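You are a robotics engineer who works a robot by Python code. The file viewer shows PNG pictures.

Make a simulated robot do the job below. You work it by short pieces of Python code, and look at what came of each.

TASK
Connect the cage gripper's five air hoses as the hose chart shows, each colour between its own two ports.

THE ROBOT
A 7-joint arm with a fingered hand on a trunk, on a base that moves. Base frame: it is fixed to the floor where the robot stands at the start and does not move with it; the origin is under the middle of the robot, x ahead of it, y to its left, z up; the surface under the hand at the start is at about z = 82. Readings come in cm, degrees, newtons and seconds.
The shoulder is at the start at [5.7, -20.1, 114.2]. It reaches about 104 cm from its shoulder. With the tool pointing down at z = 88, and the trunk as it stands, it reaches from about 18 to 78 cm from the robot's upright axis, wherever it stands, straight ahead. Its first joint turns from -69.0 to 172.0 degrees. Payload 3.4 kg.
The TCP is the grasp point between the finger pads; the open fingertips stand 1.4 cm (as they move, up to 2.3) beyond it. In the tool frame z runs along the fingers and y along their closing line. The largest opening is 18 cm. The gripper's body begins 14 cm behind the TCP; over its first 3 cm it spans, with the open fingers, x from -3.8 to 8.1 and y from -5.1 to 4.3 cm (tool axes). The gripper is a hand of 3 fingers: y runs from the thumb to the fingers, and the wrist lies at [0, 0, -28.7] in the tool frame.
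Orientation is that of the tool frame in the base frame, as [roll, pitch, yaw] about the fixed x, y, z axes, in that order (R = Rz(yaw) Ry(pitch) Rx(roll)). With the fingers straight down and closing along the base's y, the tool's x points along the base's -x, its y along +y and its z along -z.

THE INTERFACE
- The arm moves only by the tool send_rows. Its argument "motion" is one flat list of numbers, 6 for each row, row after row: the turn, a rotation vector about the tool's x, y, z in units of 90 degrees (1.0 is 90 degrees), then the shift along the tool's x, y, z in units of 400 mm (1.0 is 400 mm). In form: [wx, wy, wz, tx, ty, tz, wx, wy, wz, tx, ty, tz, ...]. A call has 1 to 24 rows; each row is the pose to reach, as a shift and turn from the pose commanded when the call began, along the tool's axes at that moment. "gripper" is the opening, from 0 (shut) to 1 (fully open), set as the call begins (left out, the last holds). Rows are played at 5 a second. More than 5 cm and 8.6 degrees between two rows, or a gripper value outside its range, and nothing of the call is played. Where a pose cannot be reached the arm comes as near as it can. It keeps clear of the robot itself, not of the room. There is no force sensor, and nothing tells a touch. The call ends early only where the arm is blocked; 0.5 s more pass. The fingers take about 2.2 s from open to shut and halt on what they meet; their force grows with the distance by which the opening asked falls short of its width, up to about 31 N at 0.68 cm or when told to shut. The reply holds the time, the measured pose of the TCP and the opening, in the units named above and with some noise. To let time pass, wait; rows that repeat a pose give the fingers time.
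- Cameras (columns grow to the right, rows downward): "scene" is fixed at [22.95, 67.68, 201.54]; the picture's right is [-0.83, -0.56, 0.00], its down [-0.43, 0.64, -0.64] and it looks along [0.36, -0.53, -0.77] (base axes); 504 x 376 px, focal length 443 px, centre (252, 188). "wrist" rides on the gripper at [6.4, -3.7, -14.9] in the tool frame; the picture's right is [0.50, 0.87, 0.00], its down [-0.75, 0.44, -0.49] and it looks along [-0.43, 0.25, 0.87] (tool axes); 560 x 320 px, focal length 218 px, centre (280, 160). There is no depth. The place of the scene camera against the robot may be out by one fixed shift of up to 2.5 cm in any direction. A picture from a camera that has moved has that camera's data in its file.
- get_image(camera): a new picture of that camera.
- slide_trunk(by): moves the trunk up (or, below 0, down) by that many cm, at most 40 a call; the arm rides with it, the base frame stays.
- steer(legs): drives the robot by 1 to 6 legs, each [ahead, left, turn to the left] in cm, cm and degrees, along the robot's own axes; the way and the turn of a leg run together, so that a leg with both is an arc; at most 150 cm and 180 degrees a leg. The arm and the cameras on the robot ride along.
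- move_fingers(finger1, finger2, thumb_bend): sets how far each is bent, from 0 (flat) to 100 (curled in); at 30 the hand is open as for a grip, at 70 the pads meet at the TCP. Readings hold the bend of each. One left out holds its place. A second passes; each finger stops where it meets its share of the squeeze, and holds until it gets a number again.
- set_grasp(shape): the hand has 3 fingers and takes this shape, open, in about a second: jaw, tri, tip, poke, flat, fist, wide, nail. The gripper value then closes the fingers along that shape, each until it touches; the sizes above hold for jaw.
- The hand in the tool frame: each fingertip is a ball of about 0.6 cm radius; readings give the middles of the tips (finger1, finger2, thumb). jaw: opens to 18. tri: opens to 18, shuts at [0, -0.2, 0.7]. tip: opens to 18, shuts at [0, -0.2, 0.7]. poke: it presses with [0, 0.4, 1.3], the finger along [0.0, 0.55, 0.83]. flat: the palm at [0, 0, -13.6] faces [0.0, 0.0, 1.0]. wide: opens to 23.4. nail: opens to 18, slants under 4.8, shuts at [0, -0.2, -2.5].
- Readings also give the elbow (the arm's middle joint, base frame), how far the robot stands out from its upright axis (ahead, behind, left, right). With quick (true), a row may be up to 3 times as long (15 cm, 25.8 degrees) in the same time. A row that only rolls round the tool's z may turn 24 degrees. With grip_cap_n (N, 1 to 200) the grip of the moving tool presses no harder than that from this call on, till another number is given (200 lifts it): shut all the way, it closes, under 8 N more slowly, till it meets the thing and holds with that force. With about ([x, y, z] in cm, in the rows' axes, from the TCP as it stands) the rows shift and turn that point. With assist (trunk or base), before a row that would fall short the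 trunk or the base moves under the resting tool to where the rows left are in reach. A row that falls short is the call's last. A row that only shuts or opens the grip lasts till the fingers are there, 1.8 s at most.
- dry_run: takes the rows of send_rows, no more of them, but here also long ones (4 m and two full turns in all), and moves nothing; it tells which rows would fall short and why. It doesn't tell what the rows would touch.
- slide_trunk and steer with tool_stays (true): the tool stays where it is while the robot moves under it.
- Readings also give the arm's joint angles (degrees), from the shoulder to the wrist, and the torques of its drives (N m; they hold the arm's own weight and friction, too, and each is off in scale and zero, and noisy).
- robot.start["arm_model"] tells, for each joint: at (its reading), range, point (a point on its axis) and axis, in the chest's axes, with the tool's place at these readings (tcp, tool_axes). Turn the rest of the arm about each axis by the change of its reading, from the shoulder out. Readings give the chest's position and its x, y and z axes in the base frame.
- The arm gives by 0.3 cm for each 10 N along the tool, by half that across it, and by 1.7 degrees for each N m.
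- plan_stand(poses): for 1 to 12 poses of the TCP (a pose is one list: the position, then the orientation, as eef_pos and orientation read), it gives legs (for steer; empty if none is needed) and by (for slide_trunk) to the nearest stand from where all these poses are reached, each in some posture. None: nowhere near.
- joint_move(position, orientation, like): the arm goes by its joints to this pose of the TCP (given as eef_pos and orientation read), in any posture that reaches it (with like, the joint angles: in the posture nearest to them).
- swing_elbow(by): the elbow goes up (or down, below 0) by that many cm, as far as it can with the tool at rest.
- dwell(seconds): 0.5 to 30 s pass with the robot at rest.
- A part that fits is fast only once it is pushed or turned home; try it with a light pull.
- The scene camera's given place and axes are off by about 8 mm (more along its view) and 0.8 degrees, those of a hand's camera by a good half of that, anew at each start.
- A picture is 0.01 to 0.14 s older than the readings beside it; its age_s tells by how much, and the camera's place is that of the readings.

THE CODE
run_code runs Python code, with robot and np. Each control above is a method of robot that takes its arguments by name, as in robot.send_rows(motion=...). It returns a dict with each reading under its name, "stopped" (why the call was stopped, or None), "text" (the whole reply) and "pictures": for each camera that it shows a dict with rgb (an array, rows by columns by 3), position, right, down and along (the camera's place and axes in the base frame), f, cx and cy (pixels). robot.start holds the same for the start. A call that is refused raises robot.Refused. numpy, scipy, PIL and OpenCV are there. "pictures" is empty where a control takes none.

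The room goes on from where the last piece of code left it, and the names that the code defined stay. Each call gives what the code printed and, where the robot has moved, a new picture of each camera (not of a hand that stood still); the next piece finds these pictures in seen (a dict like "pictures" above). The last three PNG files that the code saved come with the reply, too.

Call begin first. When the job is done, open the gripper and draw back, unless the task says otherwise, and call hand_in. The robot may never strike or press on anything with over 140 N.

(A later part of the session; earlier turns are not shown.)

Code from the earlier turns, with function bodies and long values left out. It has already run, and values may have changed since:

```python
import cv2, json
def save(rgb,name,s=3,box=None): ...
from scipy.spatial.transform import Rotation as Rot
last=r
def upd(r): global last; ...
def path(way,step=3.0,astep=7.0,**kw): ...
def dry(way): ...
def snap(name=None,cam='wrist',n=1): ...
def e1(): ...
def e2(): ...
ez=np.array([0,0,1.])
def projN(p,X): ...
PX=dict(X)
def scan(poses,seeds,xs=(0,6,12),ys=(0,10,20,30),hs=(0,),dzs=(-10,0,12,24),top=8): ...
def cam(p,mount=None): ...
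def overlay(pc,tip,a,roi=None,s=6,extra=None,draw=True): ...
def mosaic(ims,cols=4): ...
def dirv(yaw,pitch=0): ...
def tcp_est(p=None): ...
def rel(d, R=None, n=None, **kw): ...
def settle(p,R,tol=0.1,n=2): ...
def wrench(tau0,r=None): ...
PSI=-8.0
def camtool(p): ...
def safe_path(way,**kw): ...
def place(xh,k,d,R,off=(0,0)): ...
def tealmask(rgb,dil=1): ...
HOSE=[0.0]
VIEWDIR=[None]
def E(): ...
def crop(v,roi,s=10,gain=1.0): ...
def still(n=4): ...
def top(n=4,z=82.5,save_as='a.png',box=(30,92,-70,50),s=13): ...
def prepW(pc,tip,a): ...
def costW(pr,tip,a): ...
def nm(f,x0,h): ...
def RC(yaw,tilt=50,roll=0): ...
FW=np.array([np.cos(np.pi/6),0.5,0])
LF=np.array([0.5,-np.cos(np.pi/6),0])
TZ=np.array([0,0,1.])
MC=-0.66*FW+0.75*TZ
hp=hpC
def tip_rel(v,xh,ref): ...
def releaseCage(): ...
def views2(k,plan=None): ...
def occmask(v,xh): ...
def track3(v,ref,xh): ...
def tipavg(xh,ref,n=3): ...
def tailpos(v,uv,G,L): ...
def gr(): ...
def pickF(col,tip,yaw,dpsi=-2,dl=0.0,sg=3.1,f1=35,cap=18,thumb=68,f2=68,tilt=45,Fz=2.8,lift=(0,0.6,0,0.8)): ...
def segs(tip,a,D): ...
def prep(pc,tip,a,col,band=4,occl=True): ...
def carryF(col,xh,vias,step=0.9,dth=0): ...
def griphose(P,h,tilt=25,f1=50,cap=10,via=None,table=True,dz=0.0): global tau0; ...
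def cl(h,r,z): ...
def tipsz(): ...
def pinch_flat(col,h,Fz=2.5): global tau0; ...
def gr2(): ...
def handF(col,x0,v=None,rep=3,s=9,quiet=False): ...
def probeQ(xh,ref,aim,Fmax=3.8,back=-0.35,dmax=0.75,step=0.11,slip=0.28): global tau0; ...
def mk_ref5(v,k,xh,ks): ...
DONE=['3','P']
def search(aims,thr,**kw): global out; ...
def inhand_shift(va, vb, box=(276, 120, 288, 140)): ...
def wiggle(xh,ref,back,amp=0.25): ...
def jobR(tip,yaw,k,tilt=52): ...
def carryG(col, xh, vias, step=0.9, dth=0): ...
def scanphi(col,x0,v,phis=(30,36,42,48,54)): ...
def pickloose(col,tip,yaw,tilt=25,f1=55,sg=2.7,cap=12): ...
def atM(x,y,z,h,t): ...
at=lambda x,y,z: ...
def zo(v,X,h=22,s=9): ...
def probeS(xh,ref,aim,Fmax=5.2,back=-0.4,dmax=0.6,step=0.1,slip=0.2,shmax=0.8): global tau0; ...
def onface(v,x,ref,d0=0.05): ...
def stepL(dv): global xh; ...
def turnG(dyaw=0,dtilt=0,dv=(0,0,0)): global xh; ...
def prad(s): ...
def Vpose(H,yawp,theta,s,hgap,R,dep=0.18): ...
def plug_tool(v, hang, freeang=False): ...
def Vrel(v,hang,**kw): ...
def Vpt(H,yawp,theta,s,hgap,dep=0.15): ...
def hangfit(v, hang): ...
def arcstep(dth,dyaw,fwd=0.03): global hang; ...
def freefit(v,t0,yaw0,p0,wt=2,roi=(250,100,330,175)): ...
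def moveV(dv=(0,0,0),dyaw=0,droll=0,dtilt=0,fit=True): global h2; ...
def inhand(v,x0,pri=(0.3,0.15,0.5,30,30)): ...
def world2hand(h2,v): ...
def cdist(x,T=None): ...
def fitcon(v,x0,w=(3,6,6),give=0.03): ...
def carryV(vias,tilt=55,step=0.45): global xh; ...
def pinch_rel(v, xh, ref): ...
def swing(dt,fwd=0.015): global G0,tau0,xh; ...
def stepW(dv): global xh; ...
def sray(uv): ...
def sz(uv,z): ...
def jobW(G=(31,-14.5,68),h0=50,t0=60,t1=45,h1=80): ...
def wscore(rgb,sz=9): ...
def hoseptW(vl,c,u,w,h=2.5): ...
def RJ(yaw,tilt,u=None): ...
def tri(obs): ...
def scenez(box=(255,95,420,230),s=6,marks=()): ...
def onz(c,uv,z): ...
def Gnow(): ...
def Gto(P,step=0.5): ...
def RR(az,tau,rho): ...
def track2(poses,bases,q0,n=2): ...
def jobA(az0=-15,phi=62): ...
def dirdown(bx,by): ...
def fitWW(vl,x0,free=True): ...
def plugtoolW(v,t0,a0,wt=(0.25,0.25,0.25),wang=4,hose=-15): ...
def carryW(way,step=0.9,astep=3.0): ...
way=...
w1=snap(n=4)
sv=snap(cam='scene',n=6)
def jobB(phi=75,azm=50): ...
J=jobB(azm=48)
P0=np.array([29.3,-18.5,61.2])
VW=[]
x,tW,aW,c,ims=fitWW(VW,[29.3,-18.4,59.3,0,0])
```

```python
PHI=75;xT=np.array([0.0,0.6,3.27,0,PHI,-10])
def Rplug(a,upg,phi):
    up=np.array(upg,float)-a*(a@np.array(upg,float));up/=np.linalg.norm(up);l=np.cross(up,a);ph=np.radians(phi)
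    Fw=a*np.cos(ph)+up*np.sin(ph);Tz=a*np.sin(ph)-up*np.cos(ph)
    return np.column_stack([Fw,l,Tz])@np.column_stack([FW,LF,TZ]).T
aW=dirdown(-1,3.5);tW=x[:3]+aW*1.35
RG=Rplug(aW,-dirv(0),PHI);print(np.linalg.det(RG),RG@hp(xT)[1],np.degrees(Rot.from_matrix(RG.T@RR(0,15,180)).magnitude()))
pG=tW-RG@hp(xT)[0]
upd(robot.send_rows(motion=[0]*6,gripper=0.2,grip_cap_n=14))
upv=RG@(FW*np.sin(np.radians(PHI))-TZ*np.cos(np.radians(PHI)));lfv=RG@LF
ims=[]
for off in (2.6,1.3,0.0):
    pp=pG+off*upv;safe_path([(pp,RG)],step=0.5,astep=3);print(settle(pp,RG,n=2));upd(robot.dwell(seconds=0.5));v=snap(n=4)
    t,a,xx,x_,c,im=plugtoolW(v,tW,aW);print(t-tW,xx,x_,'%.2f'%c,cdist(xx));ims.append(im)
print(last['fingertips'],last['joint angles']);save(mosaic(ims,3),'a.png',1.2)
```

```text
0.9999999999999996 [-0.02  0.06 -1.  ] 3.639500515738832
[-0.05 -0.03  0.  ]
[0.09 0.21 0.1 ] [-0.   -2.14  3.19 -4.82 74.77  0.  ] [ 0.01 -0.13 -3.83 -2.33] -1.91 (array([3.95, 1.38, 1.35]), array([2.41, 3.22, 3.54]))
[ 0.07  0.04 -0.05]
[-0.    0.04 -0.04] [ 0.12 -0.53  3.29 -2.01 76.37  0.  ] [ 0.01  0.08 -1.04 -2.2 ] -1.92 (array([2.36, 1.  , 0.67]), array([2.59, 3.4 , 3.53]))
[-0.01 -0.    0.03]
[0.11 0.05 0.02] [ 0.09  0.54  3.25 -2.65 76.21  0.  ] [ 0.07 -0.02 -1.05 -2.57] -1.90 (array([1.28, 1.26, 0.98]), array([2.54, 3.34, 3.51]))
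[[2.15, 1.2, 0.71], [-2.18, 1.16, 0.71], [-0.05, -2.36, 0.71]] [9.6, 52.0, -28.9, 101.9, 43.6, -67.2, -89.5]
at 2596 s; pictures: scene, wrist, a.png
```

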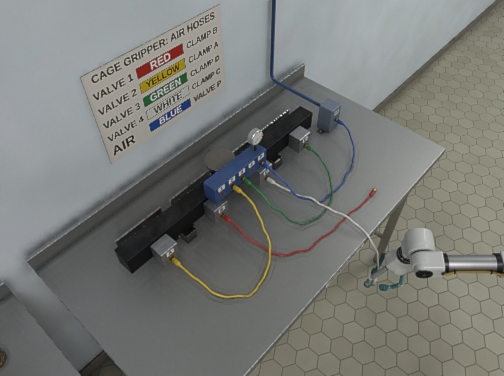

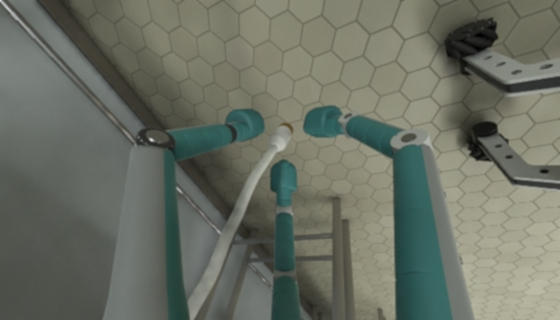

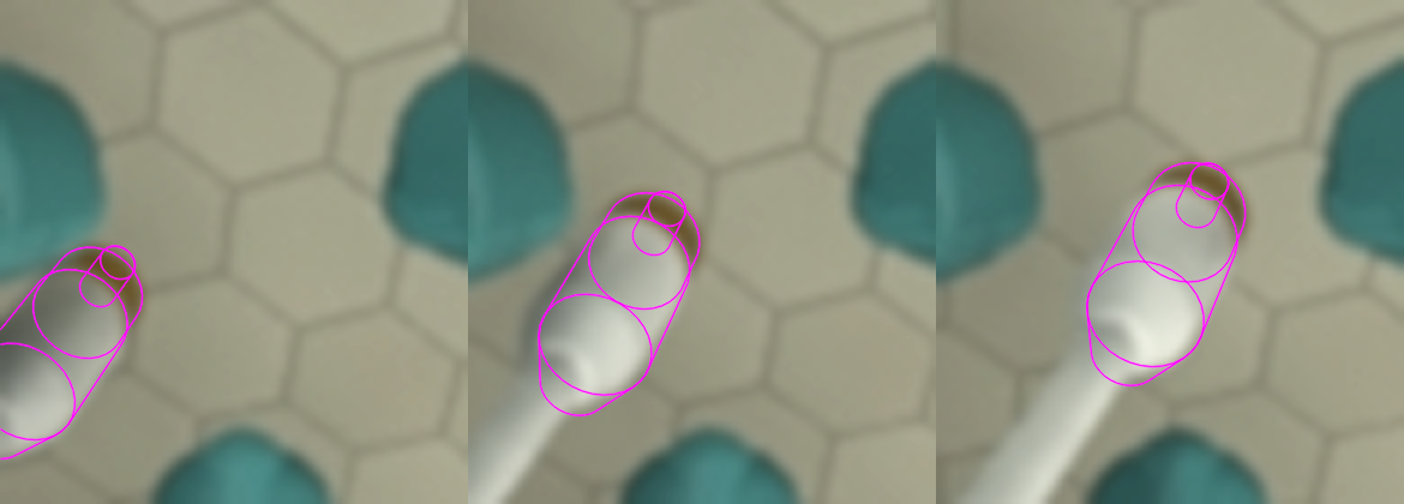

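```python
vpre=snap(n=6);xpre=xx.copy()
upd(robot.send_rows(motion=[0]*12,gripper=0.11));upd(robot.dwell(seconds=0.5));v1=snap(n=4);print(last['fingertips'])
upd(robot.send_rows(motion=[0]*18,gripper=0.03,grip_cap_n=14));upd(robot.dwell(seconds=1.0));print(last['bend'],last['fingertips'],last['grip_width'],still(3))
v=snap(n=6);print(cdist(xpre))
ims=[np.clip(overlay(camtool(w),*hp(xpre),(255,110,305,165),s=9,draw=d)*1.25,0,255).astype(np.uint8) for w,d in ((vpre,True),(v1,True),(v,True),(v,False))]
save(mosaic(ims,4),'a.png',1)
```

```text
[[1.38, 0.77, 0.88], [-1.43, 0.88, 0.77], [-0.03, -1.61, 0.78]]
[68.0, 68.0, 67.0] [[0.94, 0.51, 0.72], [-0.86, 0.59, 0.63], [0.04, -1.0, 0.72]] 1.24 [0.004, 0.004]
(array([-0.07, -0.14, -0.35]), array([2.86, 3.27, 3.27]))
at 2600 s; pictures: scene, wrist, a.png
```

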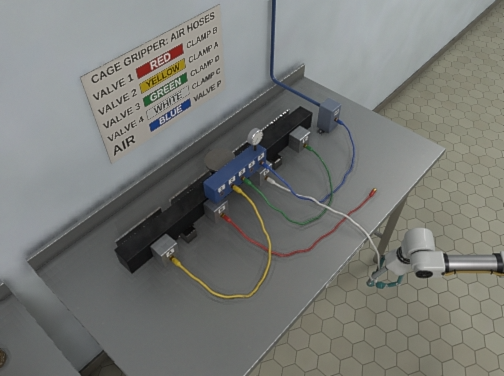

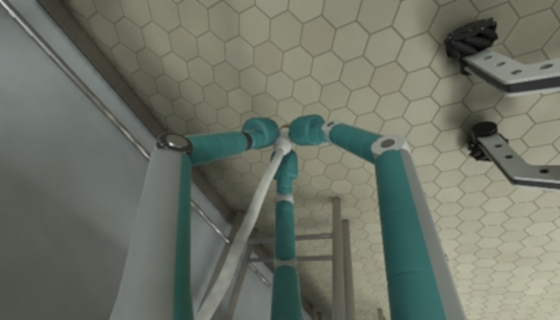

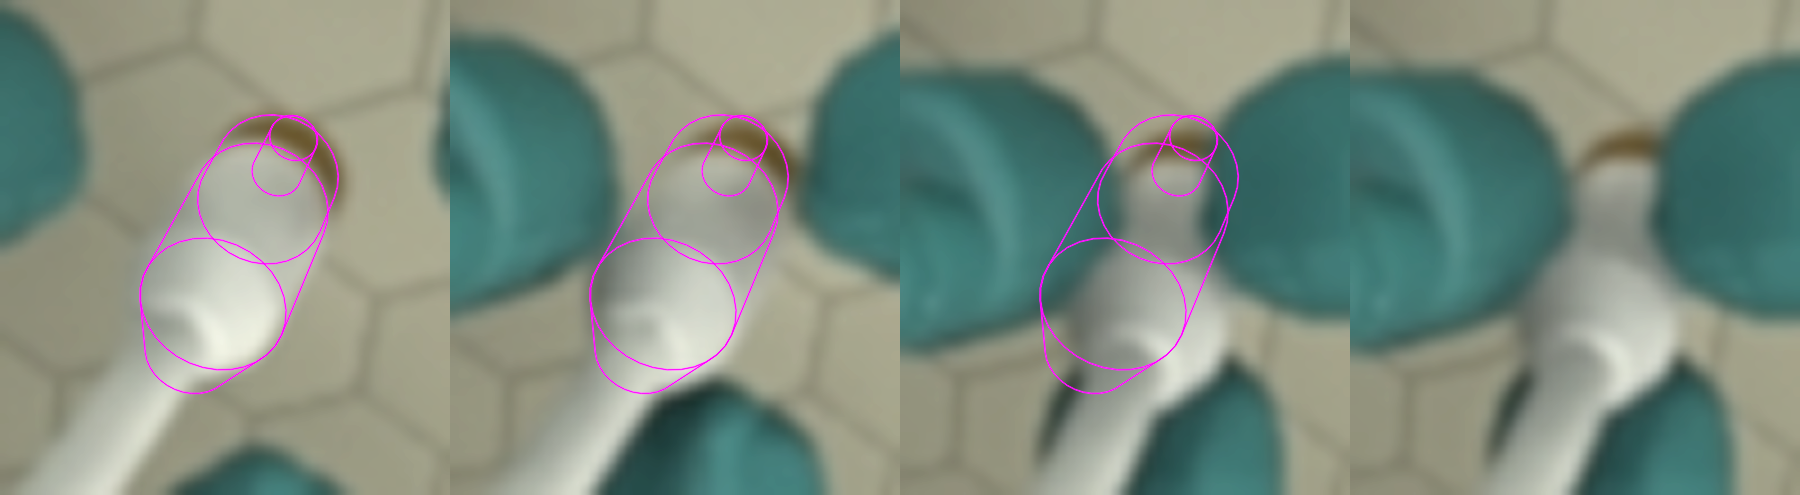

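```python
ims=[];vgrip=snap(n=6)
def carryW(way,step=0.9,astep=3.0):
    t=dry([(np.array(p,float),R) for p,R in way])
    if not t.startswith('every'): print(t);raise RuntimeError('reach')
    for p_,R_ in way:
        path([(np.array(p_,float),R_)],step=step,astep=astep);v=snap(n=3);ims.append(crop(v,(255,105,305,175),4,1.2))
        T=np.array(last['fingertips']);b=v['rgb'][141:150,279:286].mean((0,1))
        print(np.round(p_,1),T.ravel(),'w %.2f'%last['grip_width'],b.round(),last['joint angles'])
        if last['grip_width']<0.95: break
    save(mosaic(ims,7),'a.png',1)
carryW([((27.5,-16,62.5),RR(12,18,168)),((26,-12,67),RR(25,24,150)),((25.5,-8,72),RR(38,31,130)),((25.5,-4,77),RR(48,38,110)),((27,-1,82),RR(51,45,88))])
save(scenez((260,170,430,300),6),'b.png',1)
```

```text
[ 27.5 -16.   62.5] [ 0.94  0.51  0.72 -0.82  0.49  0.66  0.04 -1.    0.72] w 1.25 [133. 137. 129.] [2.1, 54.4, -25.2, 111.4, 39.5, -65.8, -84.2]
[ 26 -12  67] [ 0.94  0.51  0.72 -0.82  0.49  0.66 -0.02 -1.01  0.57] w 1.25 [120. 124. 116.] [-5.9, 56.9, -18.4, 121.1, 41.6, -62.1, -76.9]
[25.5 -8.  72. ] [ 0.94  0.51  0.72 -0.82  0.49  0.66 -0.02 -1.01  0.57] w 1.24 [ 97. 101.  94.] [-11.9, 57.4, -9.2, 127.8, 49.5, -59.1, -71.0]
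[25.5 -4.  77. ] [ 0.94  0.51  0.72 -0.82  0.49  0.66 -0.02 -1.01  0.57] w 1.27 [103. 107. 100.] [-12.2, 56.1, -3.2, 132.1, 59.4, -59.9, -62.7]
[27 -1 82] [ 0.94  0.51  0.72 -0.82  0.49  0.66 -0.02 -1.01  0.57] w 1.27 [95. 99. 92.] [-9.0, 51.7, 0.8, 134.2, 65.1, -62.6, -44.7]
at 2610 s; pictures: scene, wrist, a.png, b.png
```

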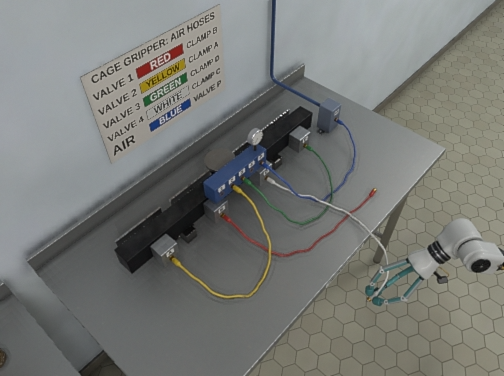

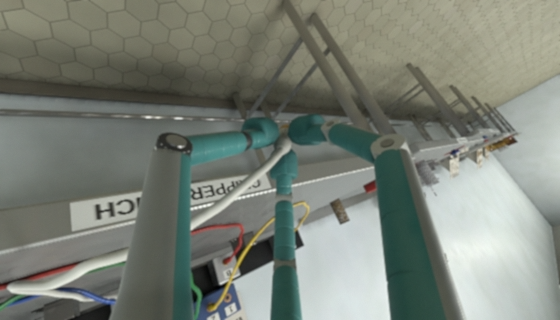

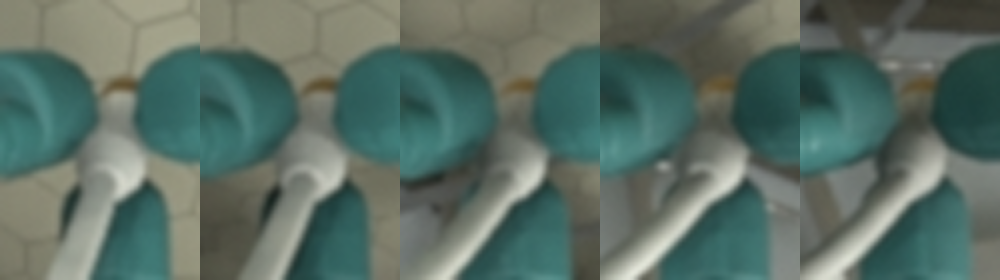

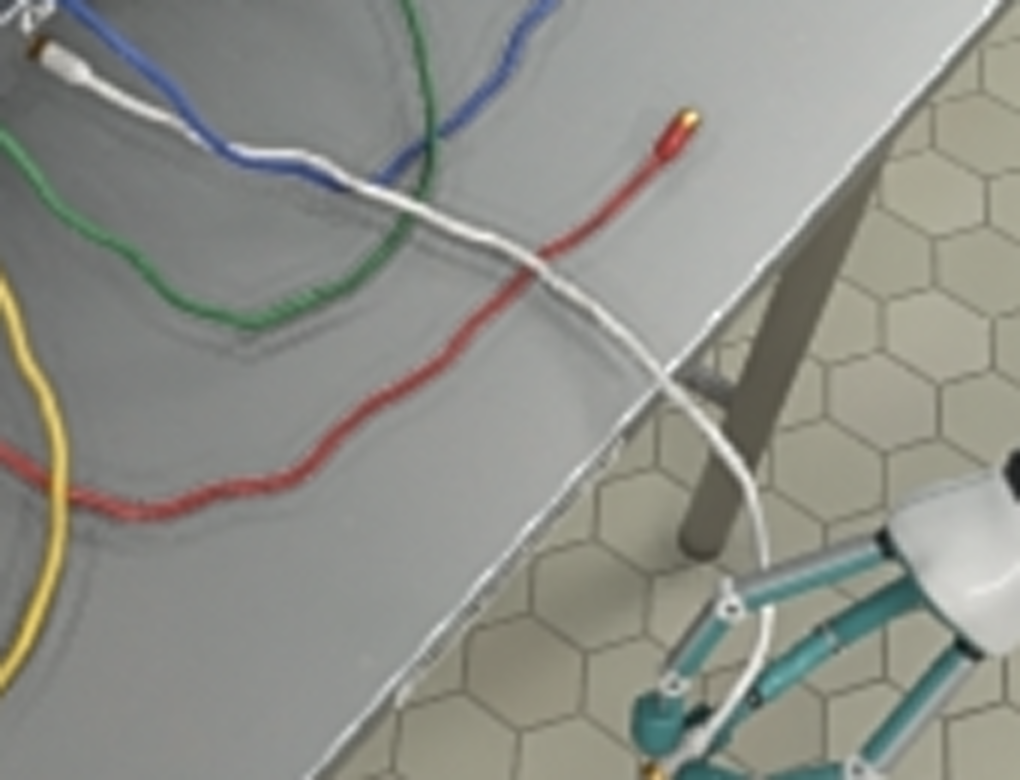

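```python
ims=[]
carryW([((30,2,87),RR(53,52,65)),((35,4,91),RR(50,58,45)),((41,5,94),RR(43,63,27)),((47,3.5,96.5),RR(32,67,14)),((53,0,97.5),RR(17,71,5))])
save(scenez((230,150,400,280),6),'b.png',1)
```

```text
[30  2 87] [ 0.94  0.51  0.72 -0.82  0.49  0.66 -0.02 -1.01  0.57] w 1.27 [114. 116. 109.] [-1.7, 46.5, 1.4, 133.8, 68.7, -65.1, -24.1]
[35  4 91] [ 0.94  0.51  0.72 -0.82  0.49  0.66 -0.02 -1.01  0.57] w 1.27 [74. 78. 73.] [7.1, 40.7, -1.0, 130.6, 66.6, -66.1, -1.7]
[41  5 94] [ 0.92  0.44  0.58 -0.82  0.49  0.66 -0.02 -1.01  0.57] w 1.37 [157. 160. 151.] [14.4, 31.9, -3.4, 126.8, 56.5, -67.1, 20.4]
[47.   3.5 96.5] [ 0.92  0.44  0.58 -0.88  0.38  0.62 -0.02 -1.01  0.57] w 1.37 [167. 169. 160.] [19.4, 22.7, -4.0, 122.1, 42.1, -66.0, 37.4]
[53.   0.  97.5] [ 0.92  0.44  0.58 -0.88  0.38  0.62 -0.02 -1.01  0.57] w 1.37 [169. 171. 161.] [23.4, 11.6, -3.1, 115.2, 21.9, -63.0, 50.9]
at 2620 s; pictures: scene, wrist, a.png, b.png
```

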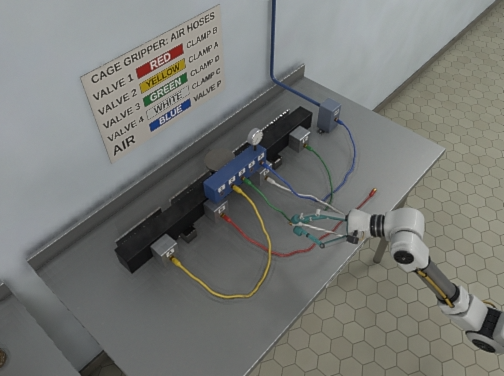

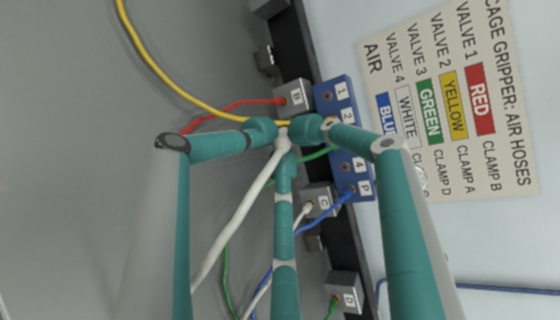

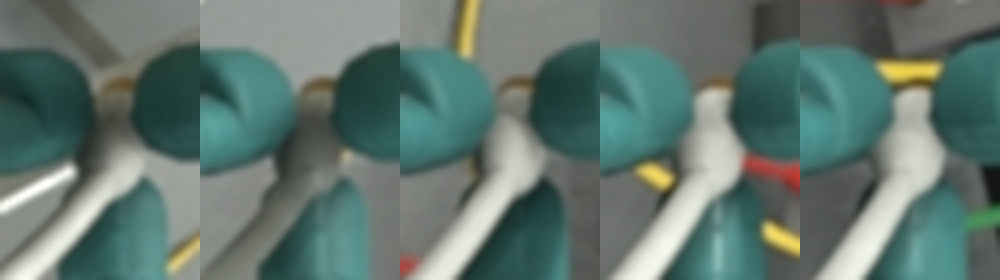

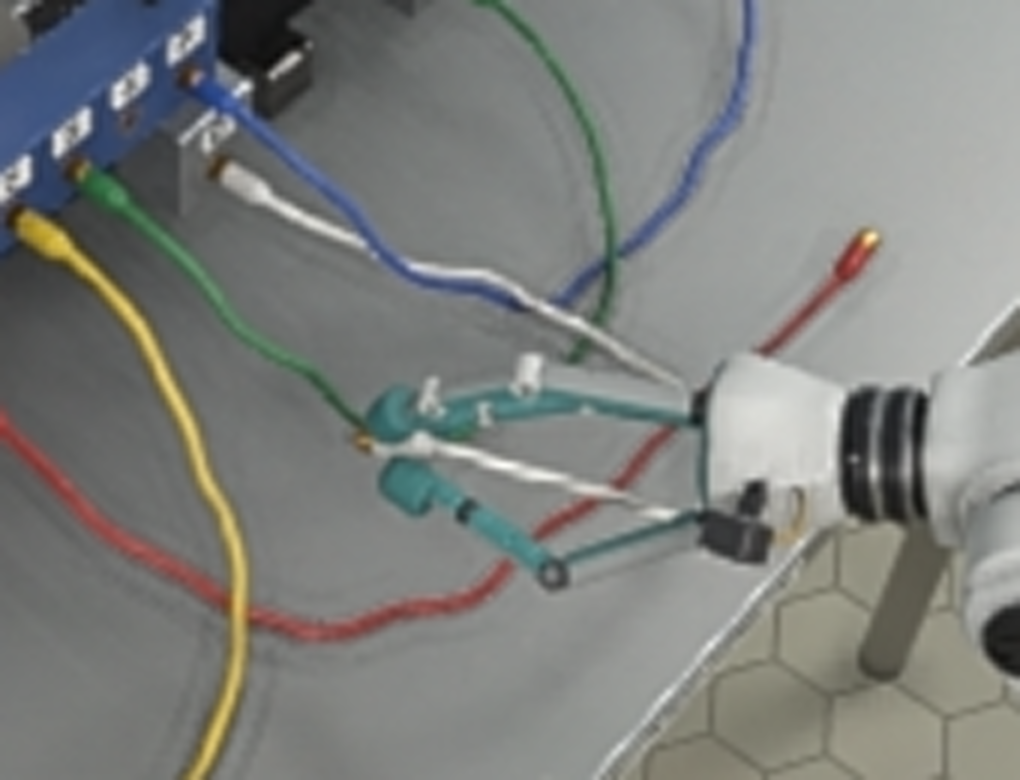

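```python
k='4';ims=[]
carryW([((59,-5,97),RR(3,74,0)),(PX['4']-10.5*e1()+[0,0,1.0],RC(PSI,77))])
v=snap(n=8)
CC=np.array([0,0,0.65])
def chuckta(x,T):
    # x: dx,dy of the axis at the tips' plane, s, psi, phi
    c=T.mean(0);ps,ph=np.radians(x[3]),np.radians(x[4]);f=FW*np.cos(ph)+TZ*np.sin(ph);a=f*np.cos(ps)+LF*np.sin(ps)
    return c+x[0]*LF+x[1]*FW+a*x[2],a
def ta2xh(t,a):
    ps=np.degrees(np.arcsin(a@LF));ph=np.degrees(np.arctan2(a@TZ,a@FW));up=FW*np.sin(np.radians(ph))-TZ*np.cos(np.radians(ph))
    f=FW*np.cos(np.radians(ph))+TZ*np.sin(np.radians(ph));s=(t-MC)@f/(a@f);G=t-a*s-MC
    return np.array([G@LF,G@up,s,ps,ph,0])
def fitchuck(v,x0,s0=3.1,hose=-15):
    pc=camtool(v);T=np.array(v['tips']);x=np.array(x0,float)
    VIEWDIR[0]=np.array([0,0,1.])-pc['position'];VIEWDIR[0]/=np.linalg.norm(VIEWDIR[0]);HOSE[0]=hose
    for rep in range(3):
        pr=prepW(pc,*chuckta(x,T));x,c=nm(lambda x:costW(pr,*chuckta(x,T))+0.02*(((x[:2]/0.12)**2).sum()+((x[2]-s0)/0.15)**2),x,[.08,.08,.1,2,2])
    HOSE[0]=0;VIEWDIR[0]=None
    return x,ta2xh(*chuckta(x,T)),c
ims=[]
for w in (vgrip,v):
    xc,xh,c=fitchuck(w,[0,0,3.1,0,85]);print(xc,xh,c,hp(xh)[0]);ims+= [np.clip(overlay(camtool(w),*hp(xh),(262,115,304,165),s=9,draw=d)*1.25,0,255).astype(np.uint8) for d in (True,False)]
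save(mosaic(ims,4),'a.png',1)
```

```text
[59 -5 97] [ 0.92  0.44  0.58 -0.95  0.42  0.66 -0.02 -1.01  0.57] w 1.37 [164. 166. 157.] [28.2, 2.2, 0.6, 102.9, 4.4, -52.9, 58.3]
[65.8 -9.  96.4] [ 0.91  0.54  0.64 -0.95  0.43  0.69 -0.02 -1.01  0.57] w 1.38 [154. 156. 147.] [37.2, -4.3, 6.3, 83.3, -13.1, -38.8, 64.5]
[-0.1   0.12  3.12 -3.12 83.4 ] [-0.1   0.84  3.15 -3.12 83.4   0.  ] -1.8484807883429613 [0.32 0.51 3.78]
[-0.09  0.01  3.06  2.04 84.78] [-0.08  0.65  3.    2.04 84.78  0.  ] -1.502269560717742 [0.24 0.11 3.68]
at 2625 s; pictures: scene, wrist, a.png
```

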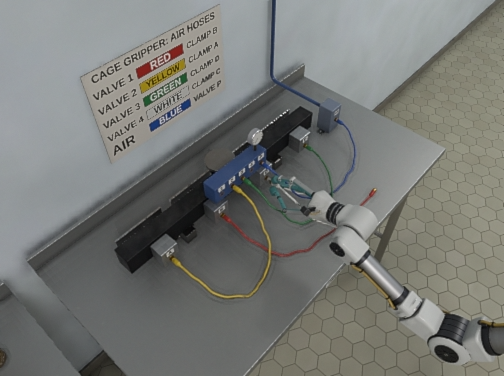

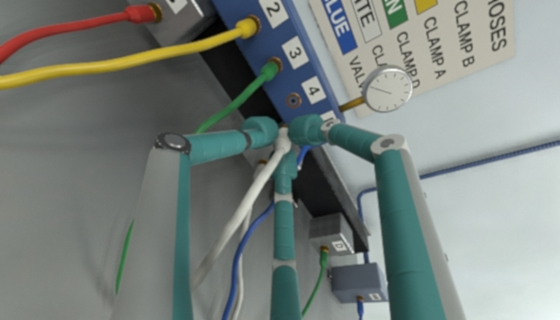

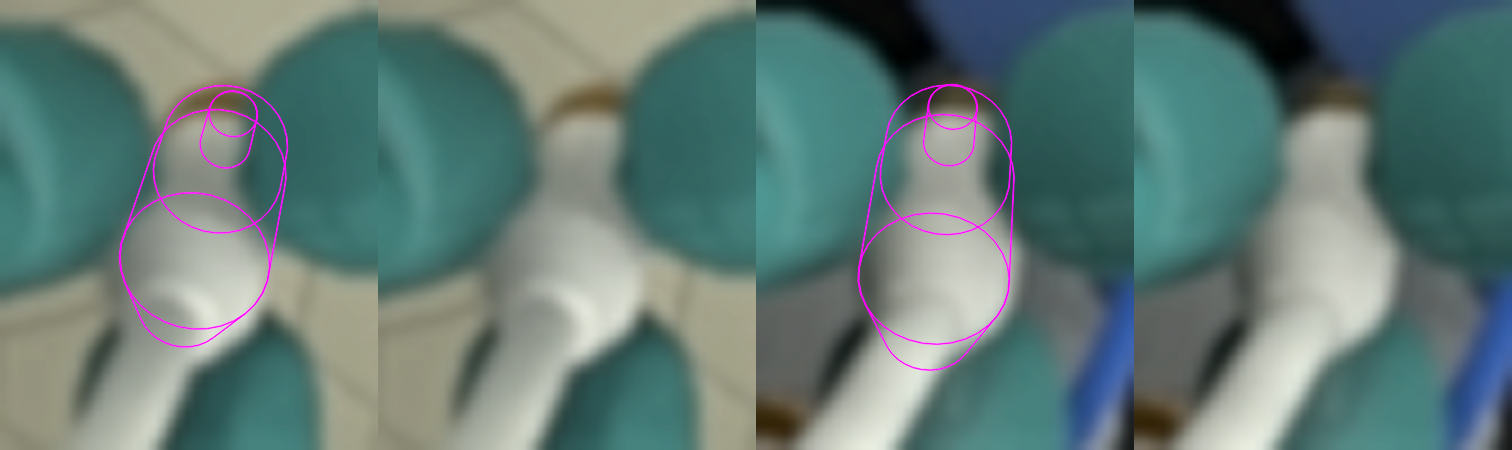

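```python
T=np.array(last['fingertips']);xh=ta2xh(*chuckta([-0.08,0.03,3.1,0.5,86],T));print(xh,hp(xh)[0])
R=RC(PSI-xh[3],80);p,R=place(xh,k,4.5,R,off=(0,0.1));print(dry([(p,R),(p+5.5*e1(),R)]))
path([(p,R)],step=0.6,astep=2);v=snap(n=8);print(last['joint angles'])
ref=mk_ref5(v,k,xh,['4']);print(ref['T'],len(ref['A']),tip_rel(v,xh,ref))
im=cv2.resize(np.clip(v['rgb'][0:200,180:400]*1.3,0,255).astype(np.uint8),None,fx=4,fy=4,interpolation=cv2.INTER_CUBIC)
U=projN(cam(v),PX[k]+ref['T']+ref['A'][::7,None]*e2()+ref['B'][::7,None]*ez)
for u in U: cv2.circle(im,(int((u[0]-180)*4),int(u[1]*4)),1,(255,0,255),-1)
save(mosaic([im,scenez((225,150,325,230),9)],2),'a.png',1)
```

```text
[-0.08  0.67  3.03  0.5  86.    0.  ] [0.17 0.16 3.73]
every row is in reach
fingertips at the last pose, as now bent (base frame): [[74.2, -10.0, 96.9], [73.9, -10.8, 95.3], [74.1, -9.0, 95.4]]
[39.3, -4.9, 7.5, 76.8, -14.7, -31.5, 65.3]
port offset [ 0.02 -0.05  0.1 ] px 0.00 ['4']
[ 0.01 -0.05  0.1 ] 3625 (array([-4.55,  0.36, -0.19]), array([ 0.99,  0.  , -0.11]), np.float64(2.3707473329409115e-15))
at 2627 s; pictures: scene, wrist, a.png
```

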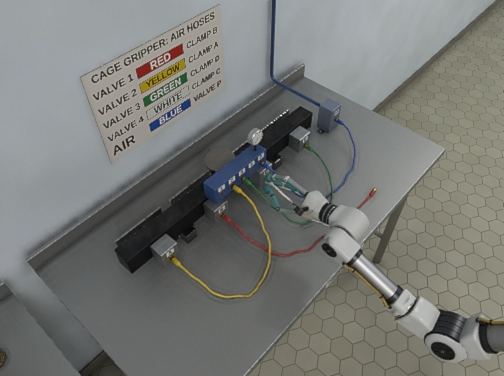

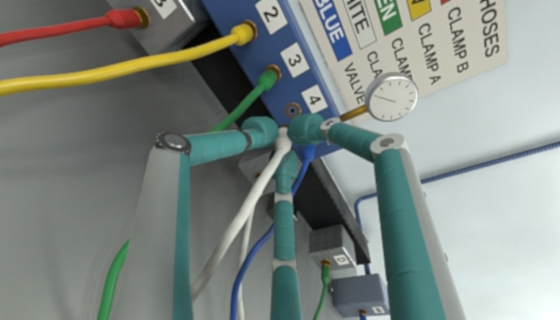

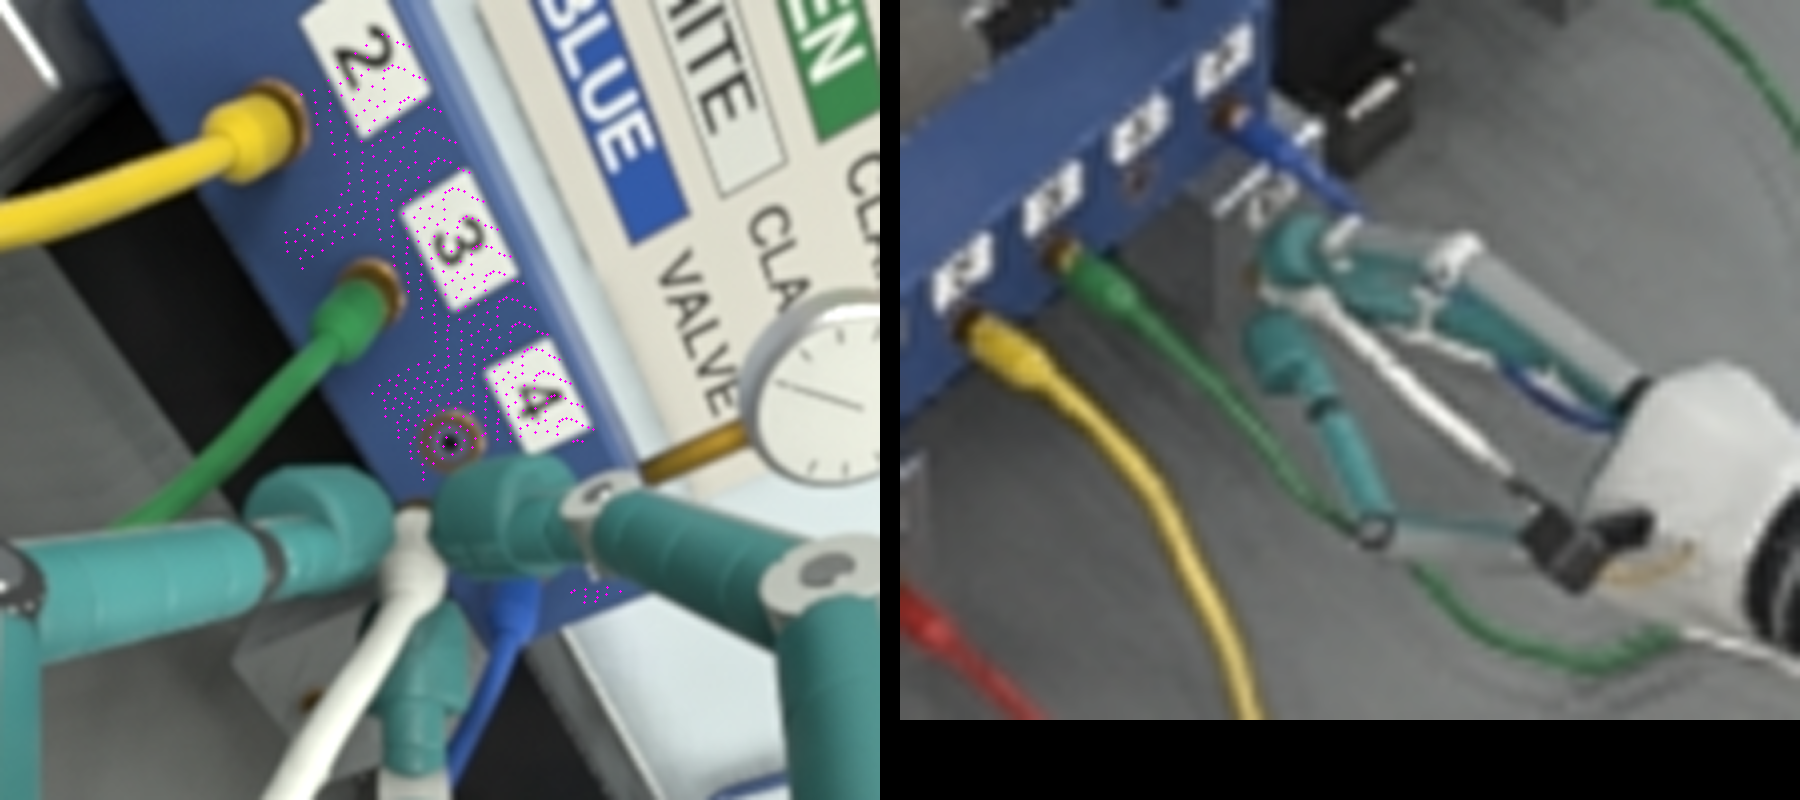

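```python
def chuckview(v,xh,ref,s=9):
    pc=cam(v);Xp,q=track3(v,ref,xh);pe,Re=tcp_est(v);th=np.linspace(0,2*np.pi,30);ring=lambda r:Xp+r*(np.cos(th)[:,None]*e2()+np.sin(th)[:,None]*ez)
    a=overlay(camtool(v),*hp(xh),(262,108,306,160),s=s);b=overlay(pc,Xp,e1(),(262,108,306,160),s=s,extra=[ring(0.85),ring(0.25)],draw=False)
    c=overlay(pc,Xp,e1(),(262,108,306,160),s=s,draw=False)
    return [np.clip(i*1.4,0,255).astype(np.uint8) for i in (a,b,c)]
tau0=last['joint torques']
for i in range(4):
    d,v=tipavg(xh,ref,2);print(d,(E()@wrench(tau0)).round(1))
    rel(E().T@np.r_[np.clip(-0.9-d[0],0,1.3),0.9*(np.array([0.0,0.0])-d[1:])],step=0.5)
v=snap(n=8);print(tip_rel(v,xh,ref),last['fingertips']);xc,x2,c=fitchuck(v,[-0.08,0.03,3.1,0.5,86]);print(xc,hp(x2)[0])
save(mosaic(chuckview(v,xh,ref)+[scenez((240,160,290,205),10)],4),'a.png',1)
```

```text
[-4.54  0.36 -0.19] [0. 0. 0.]
[-3.32 -0.01  0.09] [-3.5  0.9 -0.2]
[-1.94  0.04 -0.02] [-4.4  0.  -0.5]
[-0.97  0.07  0.02] [-3.6  0.8 -0.6]
(array([-0.9 , -0.01, -0.05]), array([ 0.99,  0.  , -0.1 ]), np.float64(0.1559085450070534)) [[0.91, 0.33, 0.67], [-0.83, 0.44, 0.69], [-0.02, -1.01, 0.57]]
[-0.16  0.11  3.05  0.55 88.93] [0.1  0.12 3.69]
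at 2632 s; pictures: scene, wrist, a.png
```

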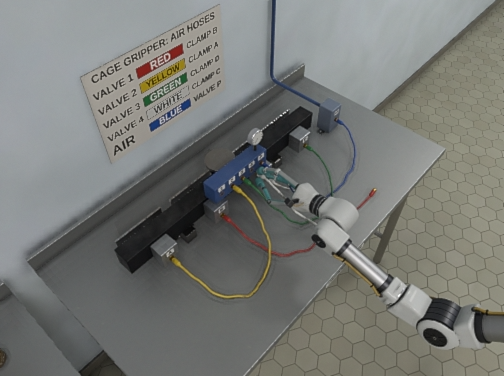

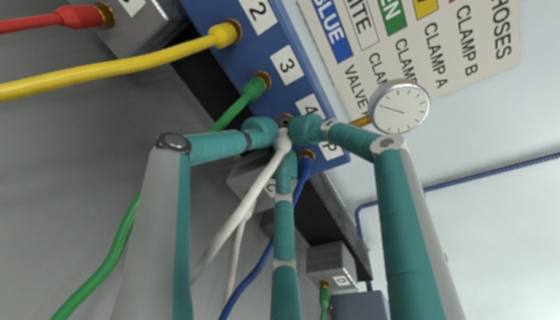

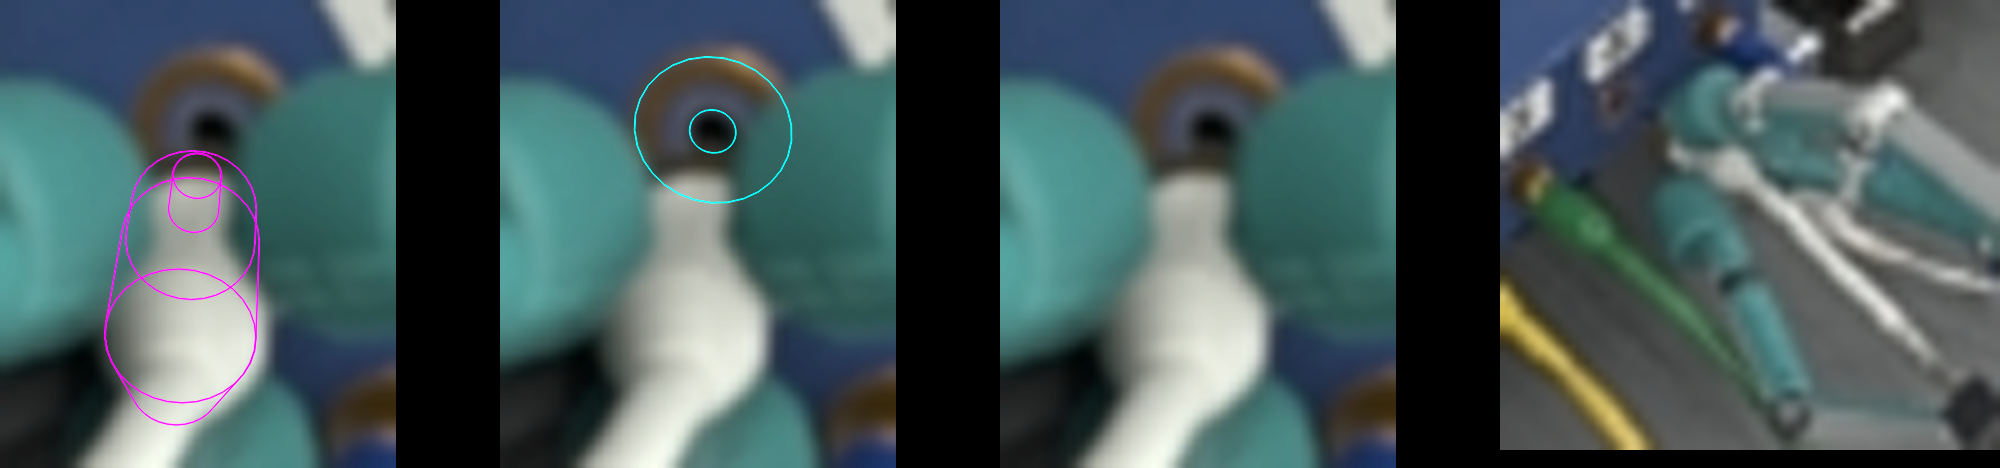

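```python
def probeC(xh,ref,aim,Fmax=8,back=-0.45,dmax=0.7,step=0.11,n=14):
    global tau0
    aim=np.array(aim,float);d,v=tipavg(xh,ref,2)
    if d[0]>back: rel(E().T@np.r_[back-d[0]-0.3,0,0],step=0.35)
    for i in range(8):
        d,v=tipavg(xh,ref,2);e=aim-d[1:]
        if np.abs(e).max()<0.05 and d[0]>back-0.25: break
        rel(E().T@np.r_[np.clip(back-0.1-d[0],0,0.8),0.9*e],step=0.4)
    taus=[];t0=np.array(last['fingertips'])
    for i in range(n):
        e=aim-d[1:];c=np.clip(0.6*e,-0.07,0.07);c[np.abs(e)<0.04]=0
        if d[0]>0.05: c*=0.4
        rel(E().T@np.r_[step,c]);d,v=tipavg(xh,ref,3)
        if d[0]<-0.12 or not taus: taus.append(last['joint torques']);tau0=np.mean(taus[-3:],0)
        F=E()@wrench(tau0);print(d,'F',F.round(1),np.array(last['fingertips']).ravel())
        if F[0]<-Fmax or d[0]>dmax or np.abs(np.array(last['fingertips'])-t0).max()>0.35: break
    v=snap(n=6);save(mosaic(chuckview(v,xh,ref),4),'a.png',1);return d,v
r=probeC(xh,ref,(0.0,-0.05))
```

```text
[-0.46  0.01 -0.07] F [0. 0. 0.] [ 0.85  0.48  0.55 -1.03  0.44  0.7  -0.02 -1.01  0.57]
[-0.35  0.   -0.07] F [-1.7 -0.   0.2] [ 0.89  0.47  0.59 -1.    0.47  0.77 -0.02 -1.01  0.57]
[-0.18  0.01 -0.04] F [ 1.6 -0.1 -0.4] [ 0.89  0.47  0.59 -0.87  0.47  0.69 -0.02 -1.01  0.57]
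[-0.1   0.   -0.03] F [-0.1 -0.  -0. ] [ 0.92  0.47  0.58 -0.87  0.47  0.69 -0.02 -1.01  0.57]
[ 0.09 -0.02 -0.03] F [-3.2 -0.3  0.4] [ 0.91  0.46  0.65 -0.87  0.47  0.69 -0.02 -1.01  0.57]
[ 0.23 -0.01 -0.04] F [-2.7 -0.   0.3] [ 0.91  0.46  0.65 -0.87  0.47  0.69 -0.02 -1.01  0.57]
[ 0.3  -0.   -0.03] F [-3.5  0.5  0.4] [ 0.9   0.48  0.65 -0.87  0.47  0.69  0.01 -1.01  0.62]
[ 0.34  0.01 -0.07] F [-4.8  0.3 -0.3] [ 0.9   0.48  0.65 -0.87  0.47  0.69  0.01 -1.01  0.62]
[ 0.42 -0.04 -0.04] F [-4.6  0.7 -0.4] [ 0.9   0.48  0.65 -0.87  0.47  0.69  0.01 -1.01  0.62]
[ 0.52 -0.03 -0.04] F [-8.5  0.8 -0.1] [ 0.9   0.48  0.65 -0.87  0.47  0.69  0.01 -1.01  0.62]
at 2644 s; pictures: scene, wrist, a.png
```

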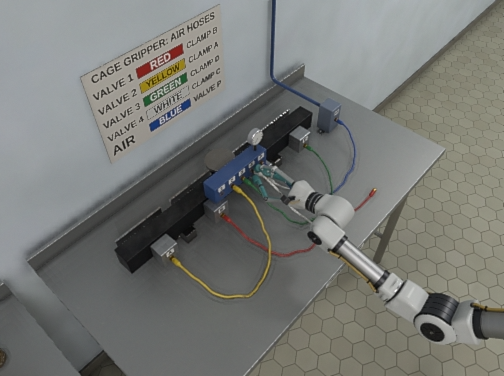

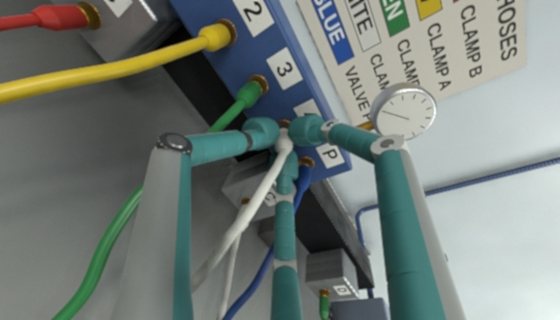

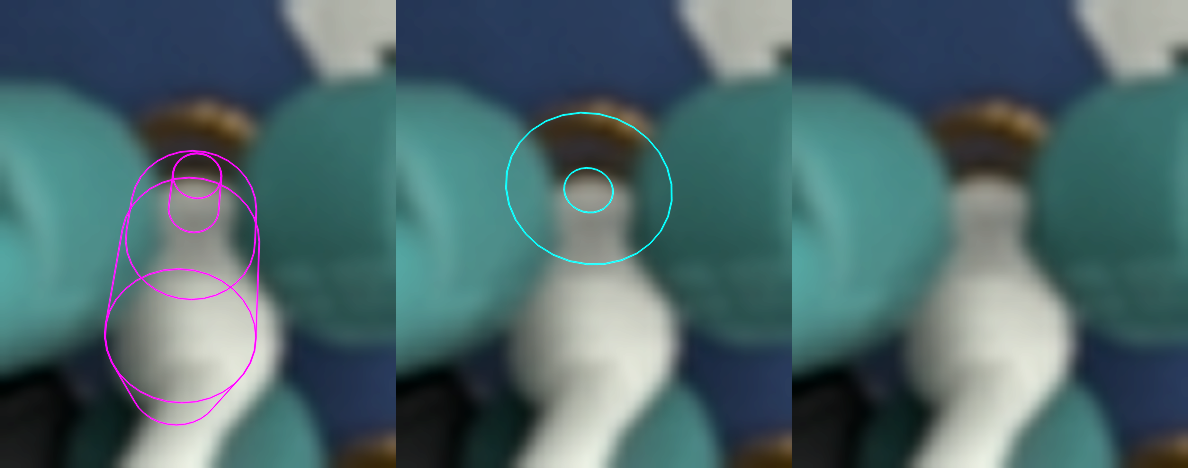

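```python
va=snap(n=6);ims=[]
def rear(v):
    # centroid and size of the plug's bright rear in the picture (slip indicator)
    g=v['rgb'][135:156,272:296];m=(g.min(-1)>0.55*np.percentile(g.min(-1),90))&~tealmask(g,0);yy,xx=np.nonzero(m[:12]);return np.array([xx.mean()+272,yy.mean()+135,m[:12].sum()])
rel(E().T@np.array([0.0,0,-0.2]),step=0.1);t0=np.array(last['fingertips']);aim=np.array([-0.03,-0.25])
for i in range(12):
    d,v=tipavg(xh,ref,2);F=E()@wrench(tau0);print(d,'F',F.round(1),rear(v).round(1),np.array(last['fingertips']).ravel());ims.append(crop(v,(262,108,306,160),5,1.4))
    if F[0]<-22 or d[0]>1.45 or np.abs(np.array(last['fingertips'])-t0).max()>0.45: break
    e=aim-d[1:];c=np.clip(0.5*e,-0.06,0.06);c[np.abs(e)<0.05]=0
    rel(E().T@np.r_[0.14,c])
save(mosaic(ims,6),'a.png',1)
```

```text
[ 0.53  0.01 -0.16] F [-6.6 -0.3  1. ] [284.2 141.3 153. ] [ 0.9   0.48  0.65 -0.92  0.43  0.62  0.01 -1.01  0.62]
[ 0.55  0.02 -0.19] F [-8.   0.7  1.4] [284.5 141.4 144. ] [ 0.86  0.48  0.61 -0.9   0.57  0.7   0.01 -1.01  0.62]
[ 0.69 -0.01 -0.2 ] F [-11.4   0.6   1.6] [284.1 141.6 138. ] [ 0.86  0.48  0.61 -0.98  0.45  0.67  0.01 -1.01  0.62]
[ 0.7  -0.02 -0.2 ] F [-10.9   0.6   1.4] [283.9 141.6 141. ] [ 0.86  0.48  0.61 -0.98  0.45  0.67  0.01 -1.01  0.62]
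[ 0.79 -0.02 -0.17] F [-15.9  -0.3   1.2] [283.7 141.5 139. ] [ 0.97  0.36  0.53 -1.03  0.54  0.55 -0.02 -1.01  0.51]
[ 0.87 -0.03 -0.21] F [-16.5   0.8   1.3] [283.6 141.5 139. ] [ 0.84  0.36  0.65 -1.03  0.54  0.55 -0.02 -1.01  0.51]
[ 1.09 -0.01 -0.28] F [-16.3  -0.    1.2] [283.5 141.6 133. ] [ 0.84  0.36  0.65 -1.03  0.54  0.55 -0.02 -1.01  0.51]
[ 1.28 -0.03 -0.31] F [-16.3   0.9   1.7] [283.5 141.6 135. ] [ 0.84  0.36  0.65 -1.03  0.56  0.72 -0.02 -1.01  0.51]
[ 1.29 -0.02 -0.3 ] F [-15.8  -0.1   0.3] [283.5 141.6 131. ] [ 0.84  0.36  0.65 -0.96  0.5   0.6  -0.02 -1.01  0.51]
[ 1.37 -0.01 -0.28] F [-23.3   1.2   0.3] [282.8 141.7 127. ] [ 0.84  0.4   0.51 -0.96  0.5   0.6  -0.01 -1.14  0.53]
at 2650 s; pictures: scene, wrist, a.png
```

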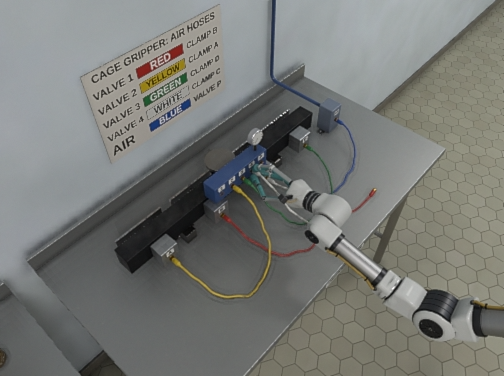

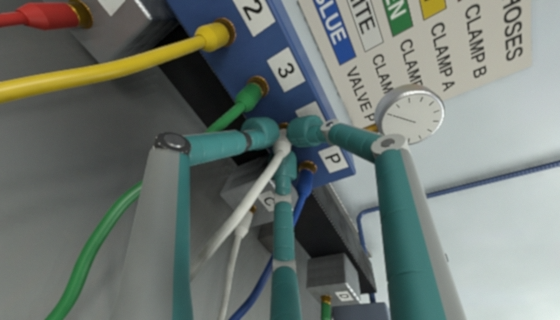

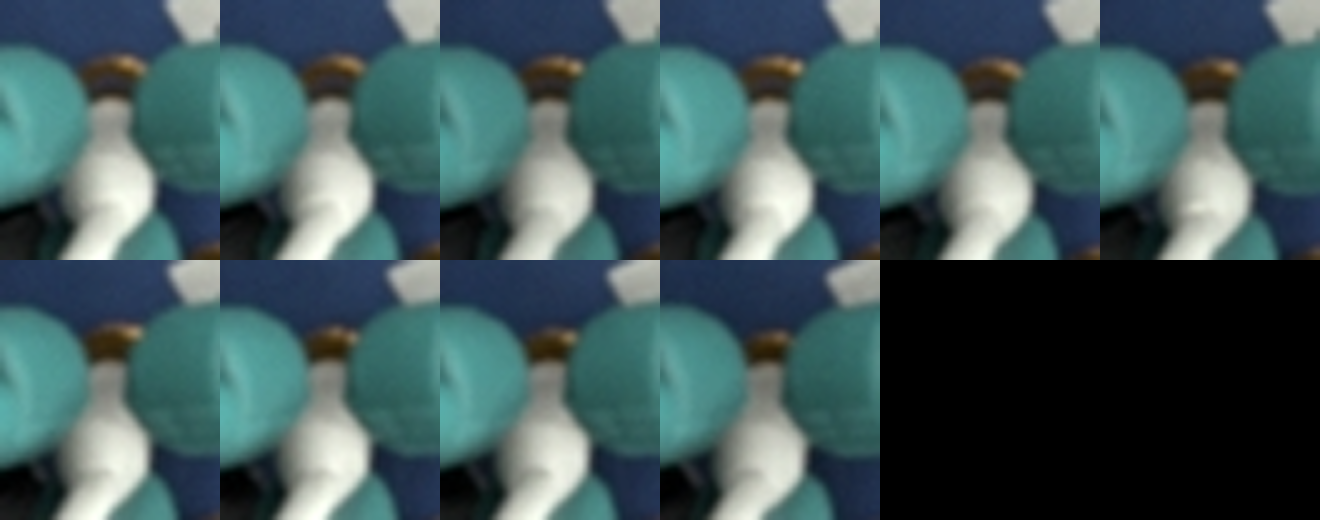

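```python
ims=[]
rel(0.1*e1());d,v=tipavg(xh,ref,2);print('stop',d,(E()@wrench(tau0)).round(1))
rel(-0.55*e1(),step=0.2)
for i in range(7):
    d,v=tipavg(xh,ref,2);F=E()@wrench(tau0);print('pull',d,'F',F.round(1),rear(v).round(1));ims.append(crop(v,(262,108,306,160),5,1.4))
    if F[0]>9 or d[0]<0.85: break
    rel(-0.12*e1())
rel(0.15*e1())
save(mosaic(ims,7),'a.png',1)
```

```text
stop [ 1.38 -0.   -0.3 ] [-24.4   0.8   0.3]
pull [ 1.31 -0.02 -0.31] F [-3.1  0.6 -0.6] [282.9 141.6 125. ]
pull [ 1.28 -0.03 -0.32] F [-2.3  1.6 -0.5] [282.8 141.6 128. ]
pull [ 1.26 -0.03 -0.32] F [ 2.1  1.  -0.3] [282.8 141.6 128. ]
pull [ 1.23 -0.03 -0.35] F [2.3 1.5 0.4] [283.  141.4 134. ]
pull [ 1.19 -0.03 -0.34] F [7.  0.5 0.3] [283.  141.5 135. ]
pull [ 1.15 -0.05 -0.33] F [9.7 0.1 0.1] [283.4 141.5 139. ]
at 2654 s; pictures: scene, wrist, a.png
```

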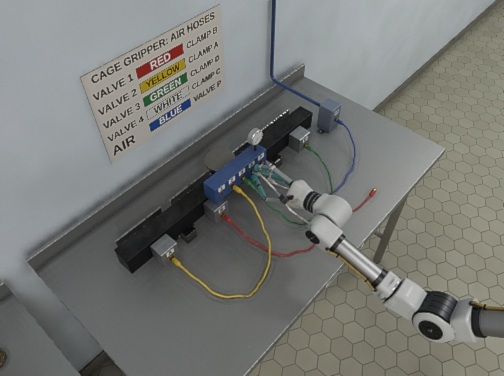

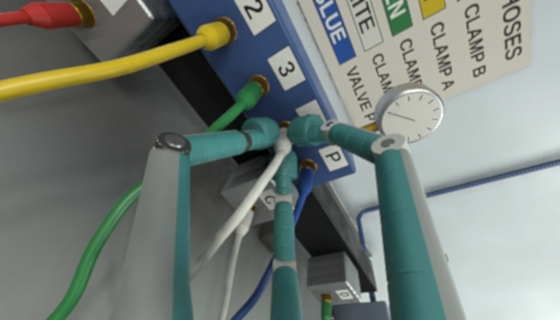

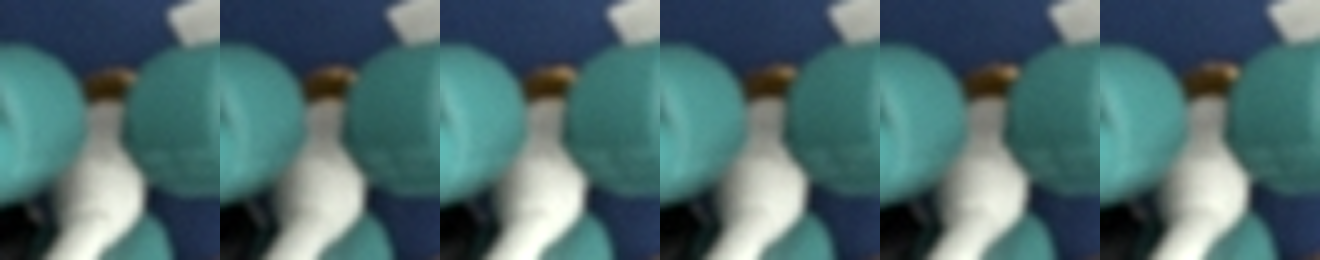

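```python
releaseCage();DONE.append('4')
v=snap(n=4)
hv=views2(k)
save(mosaic([crop(w,(200,20,380,200),4,1.3) for w in hv],2),'a.png',1);top(box=(25,85,-65,35),s=11,save_as='b.png')
```

```text
at 2661 s; pictures: scene, wrist, a.png, b.png
```

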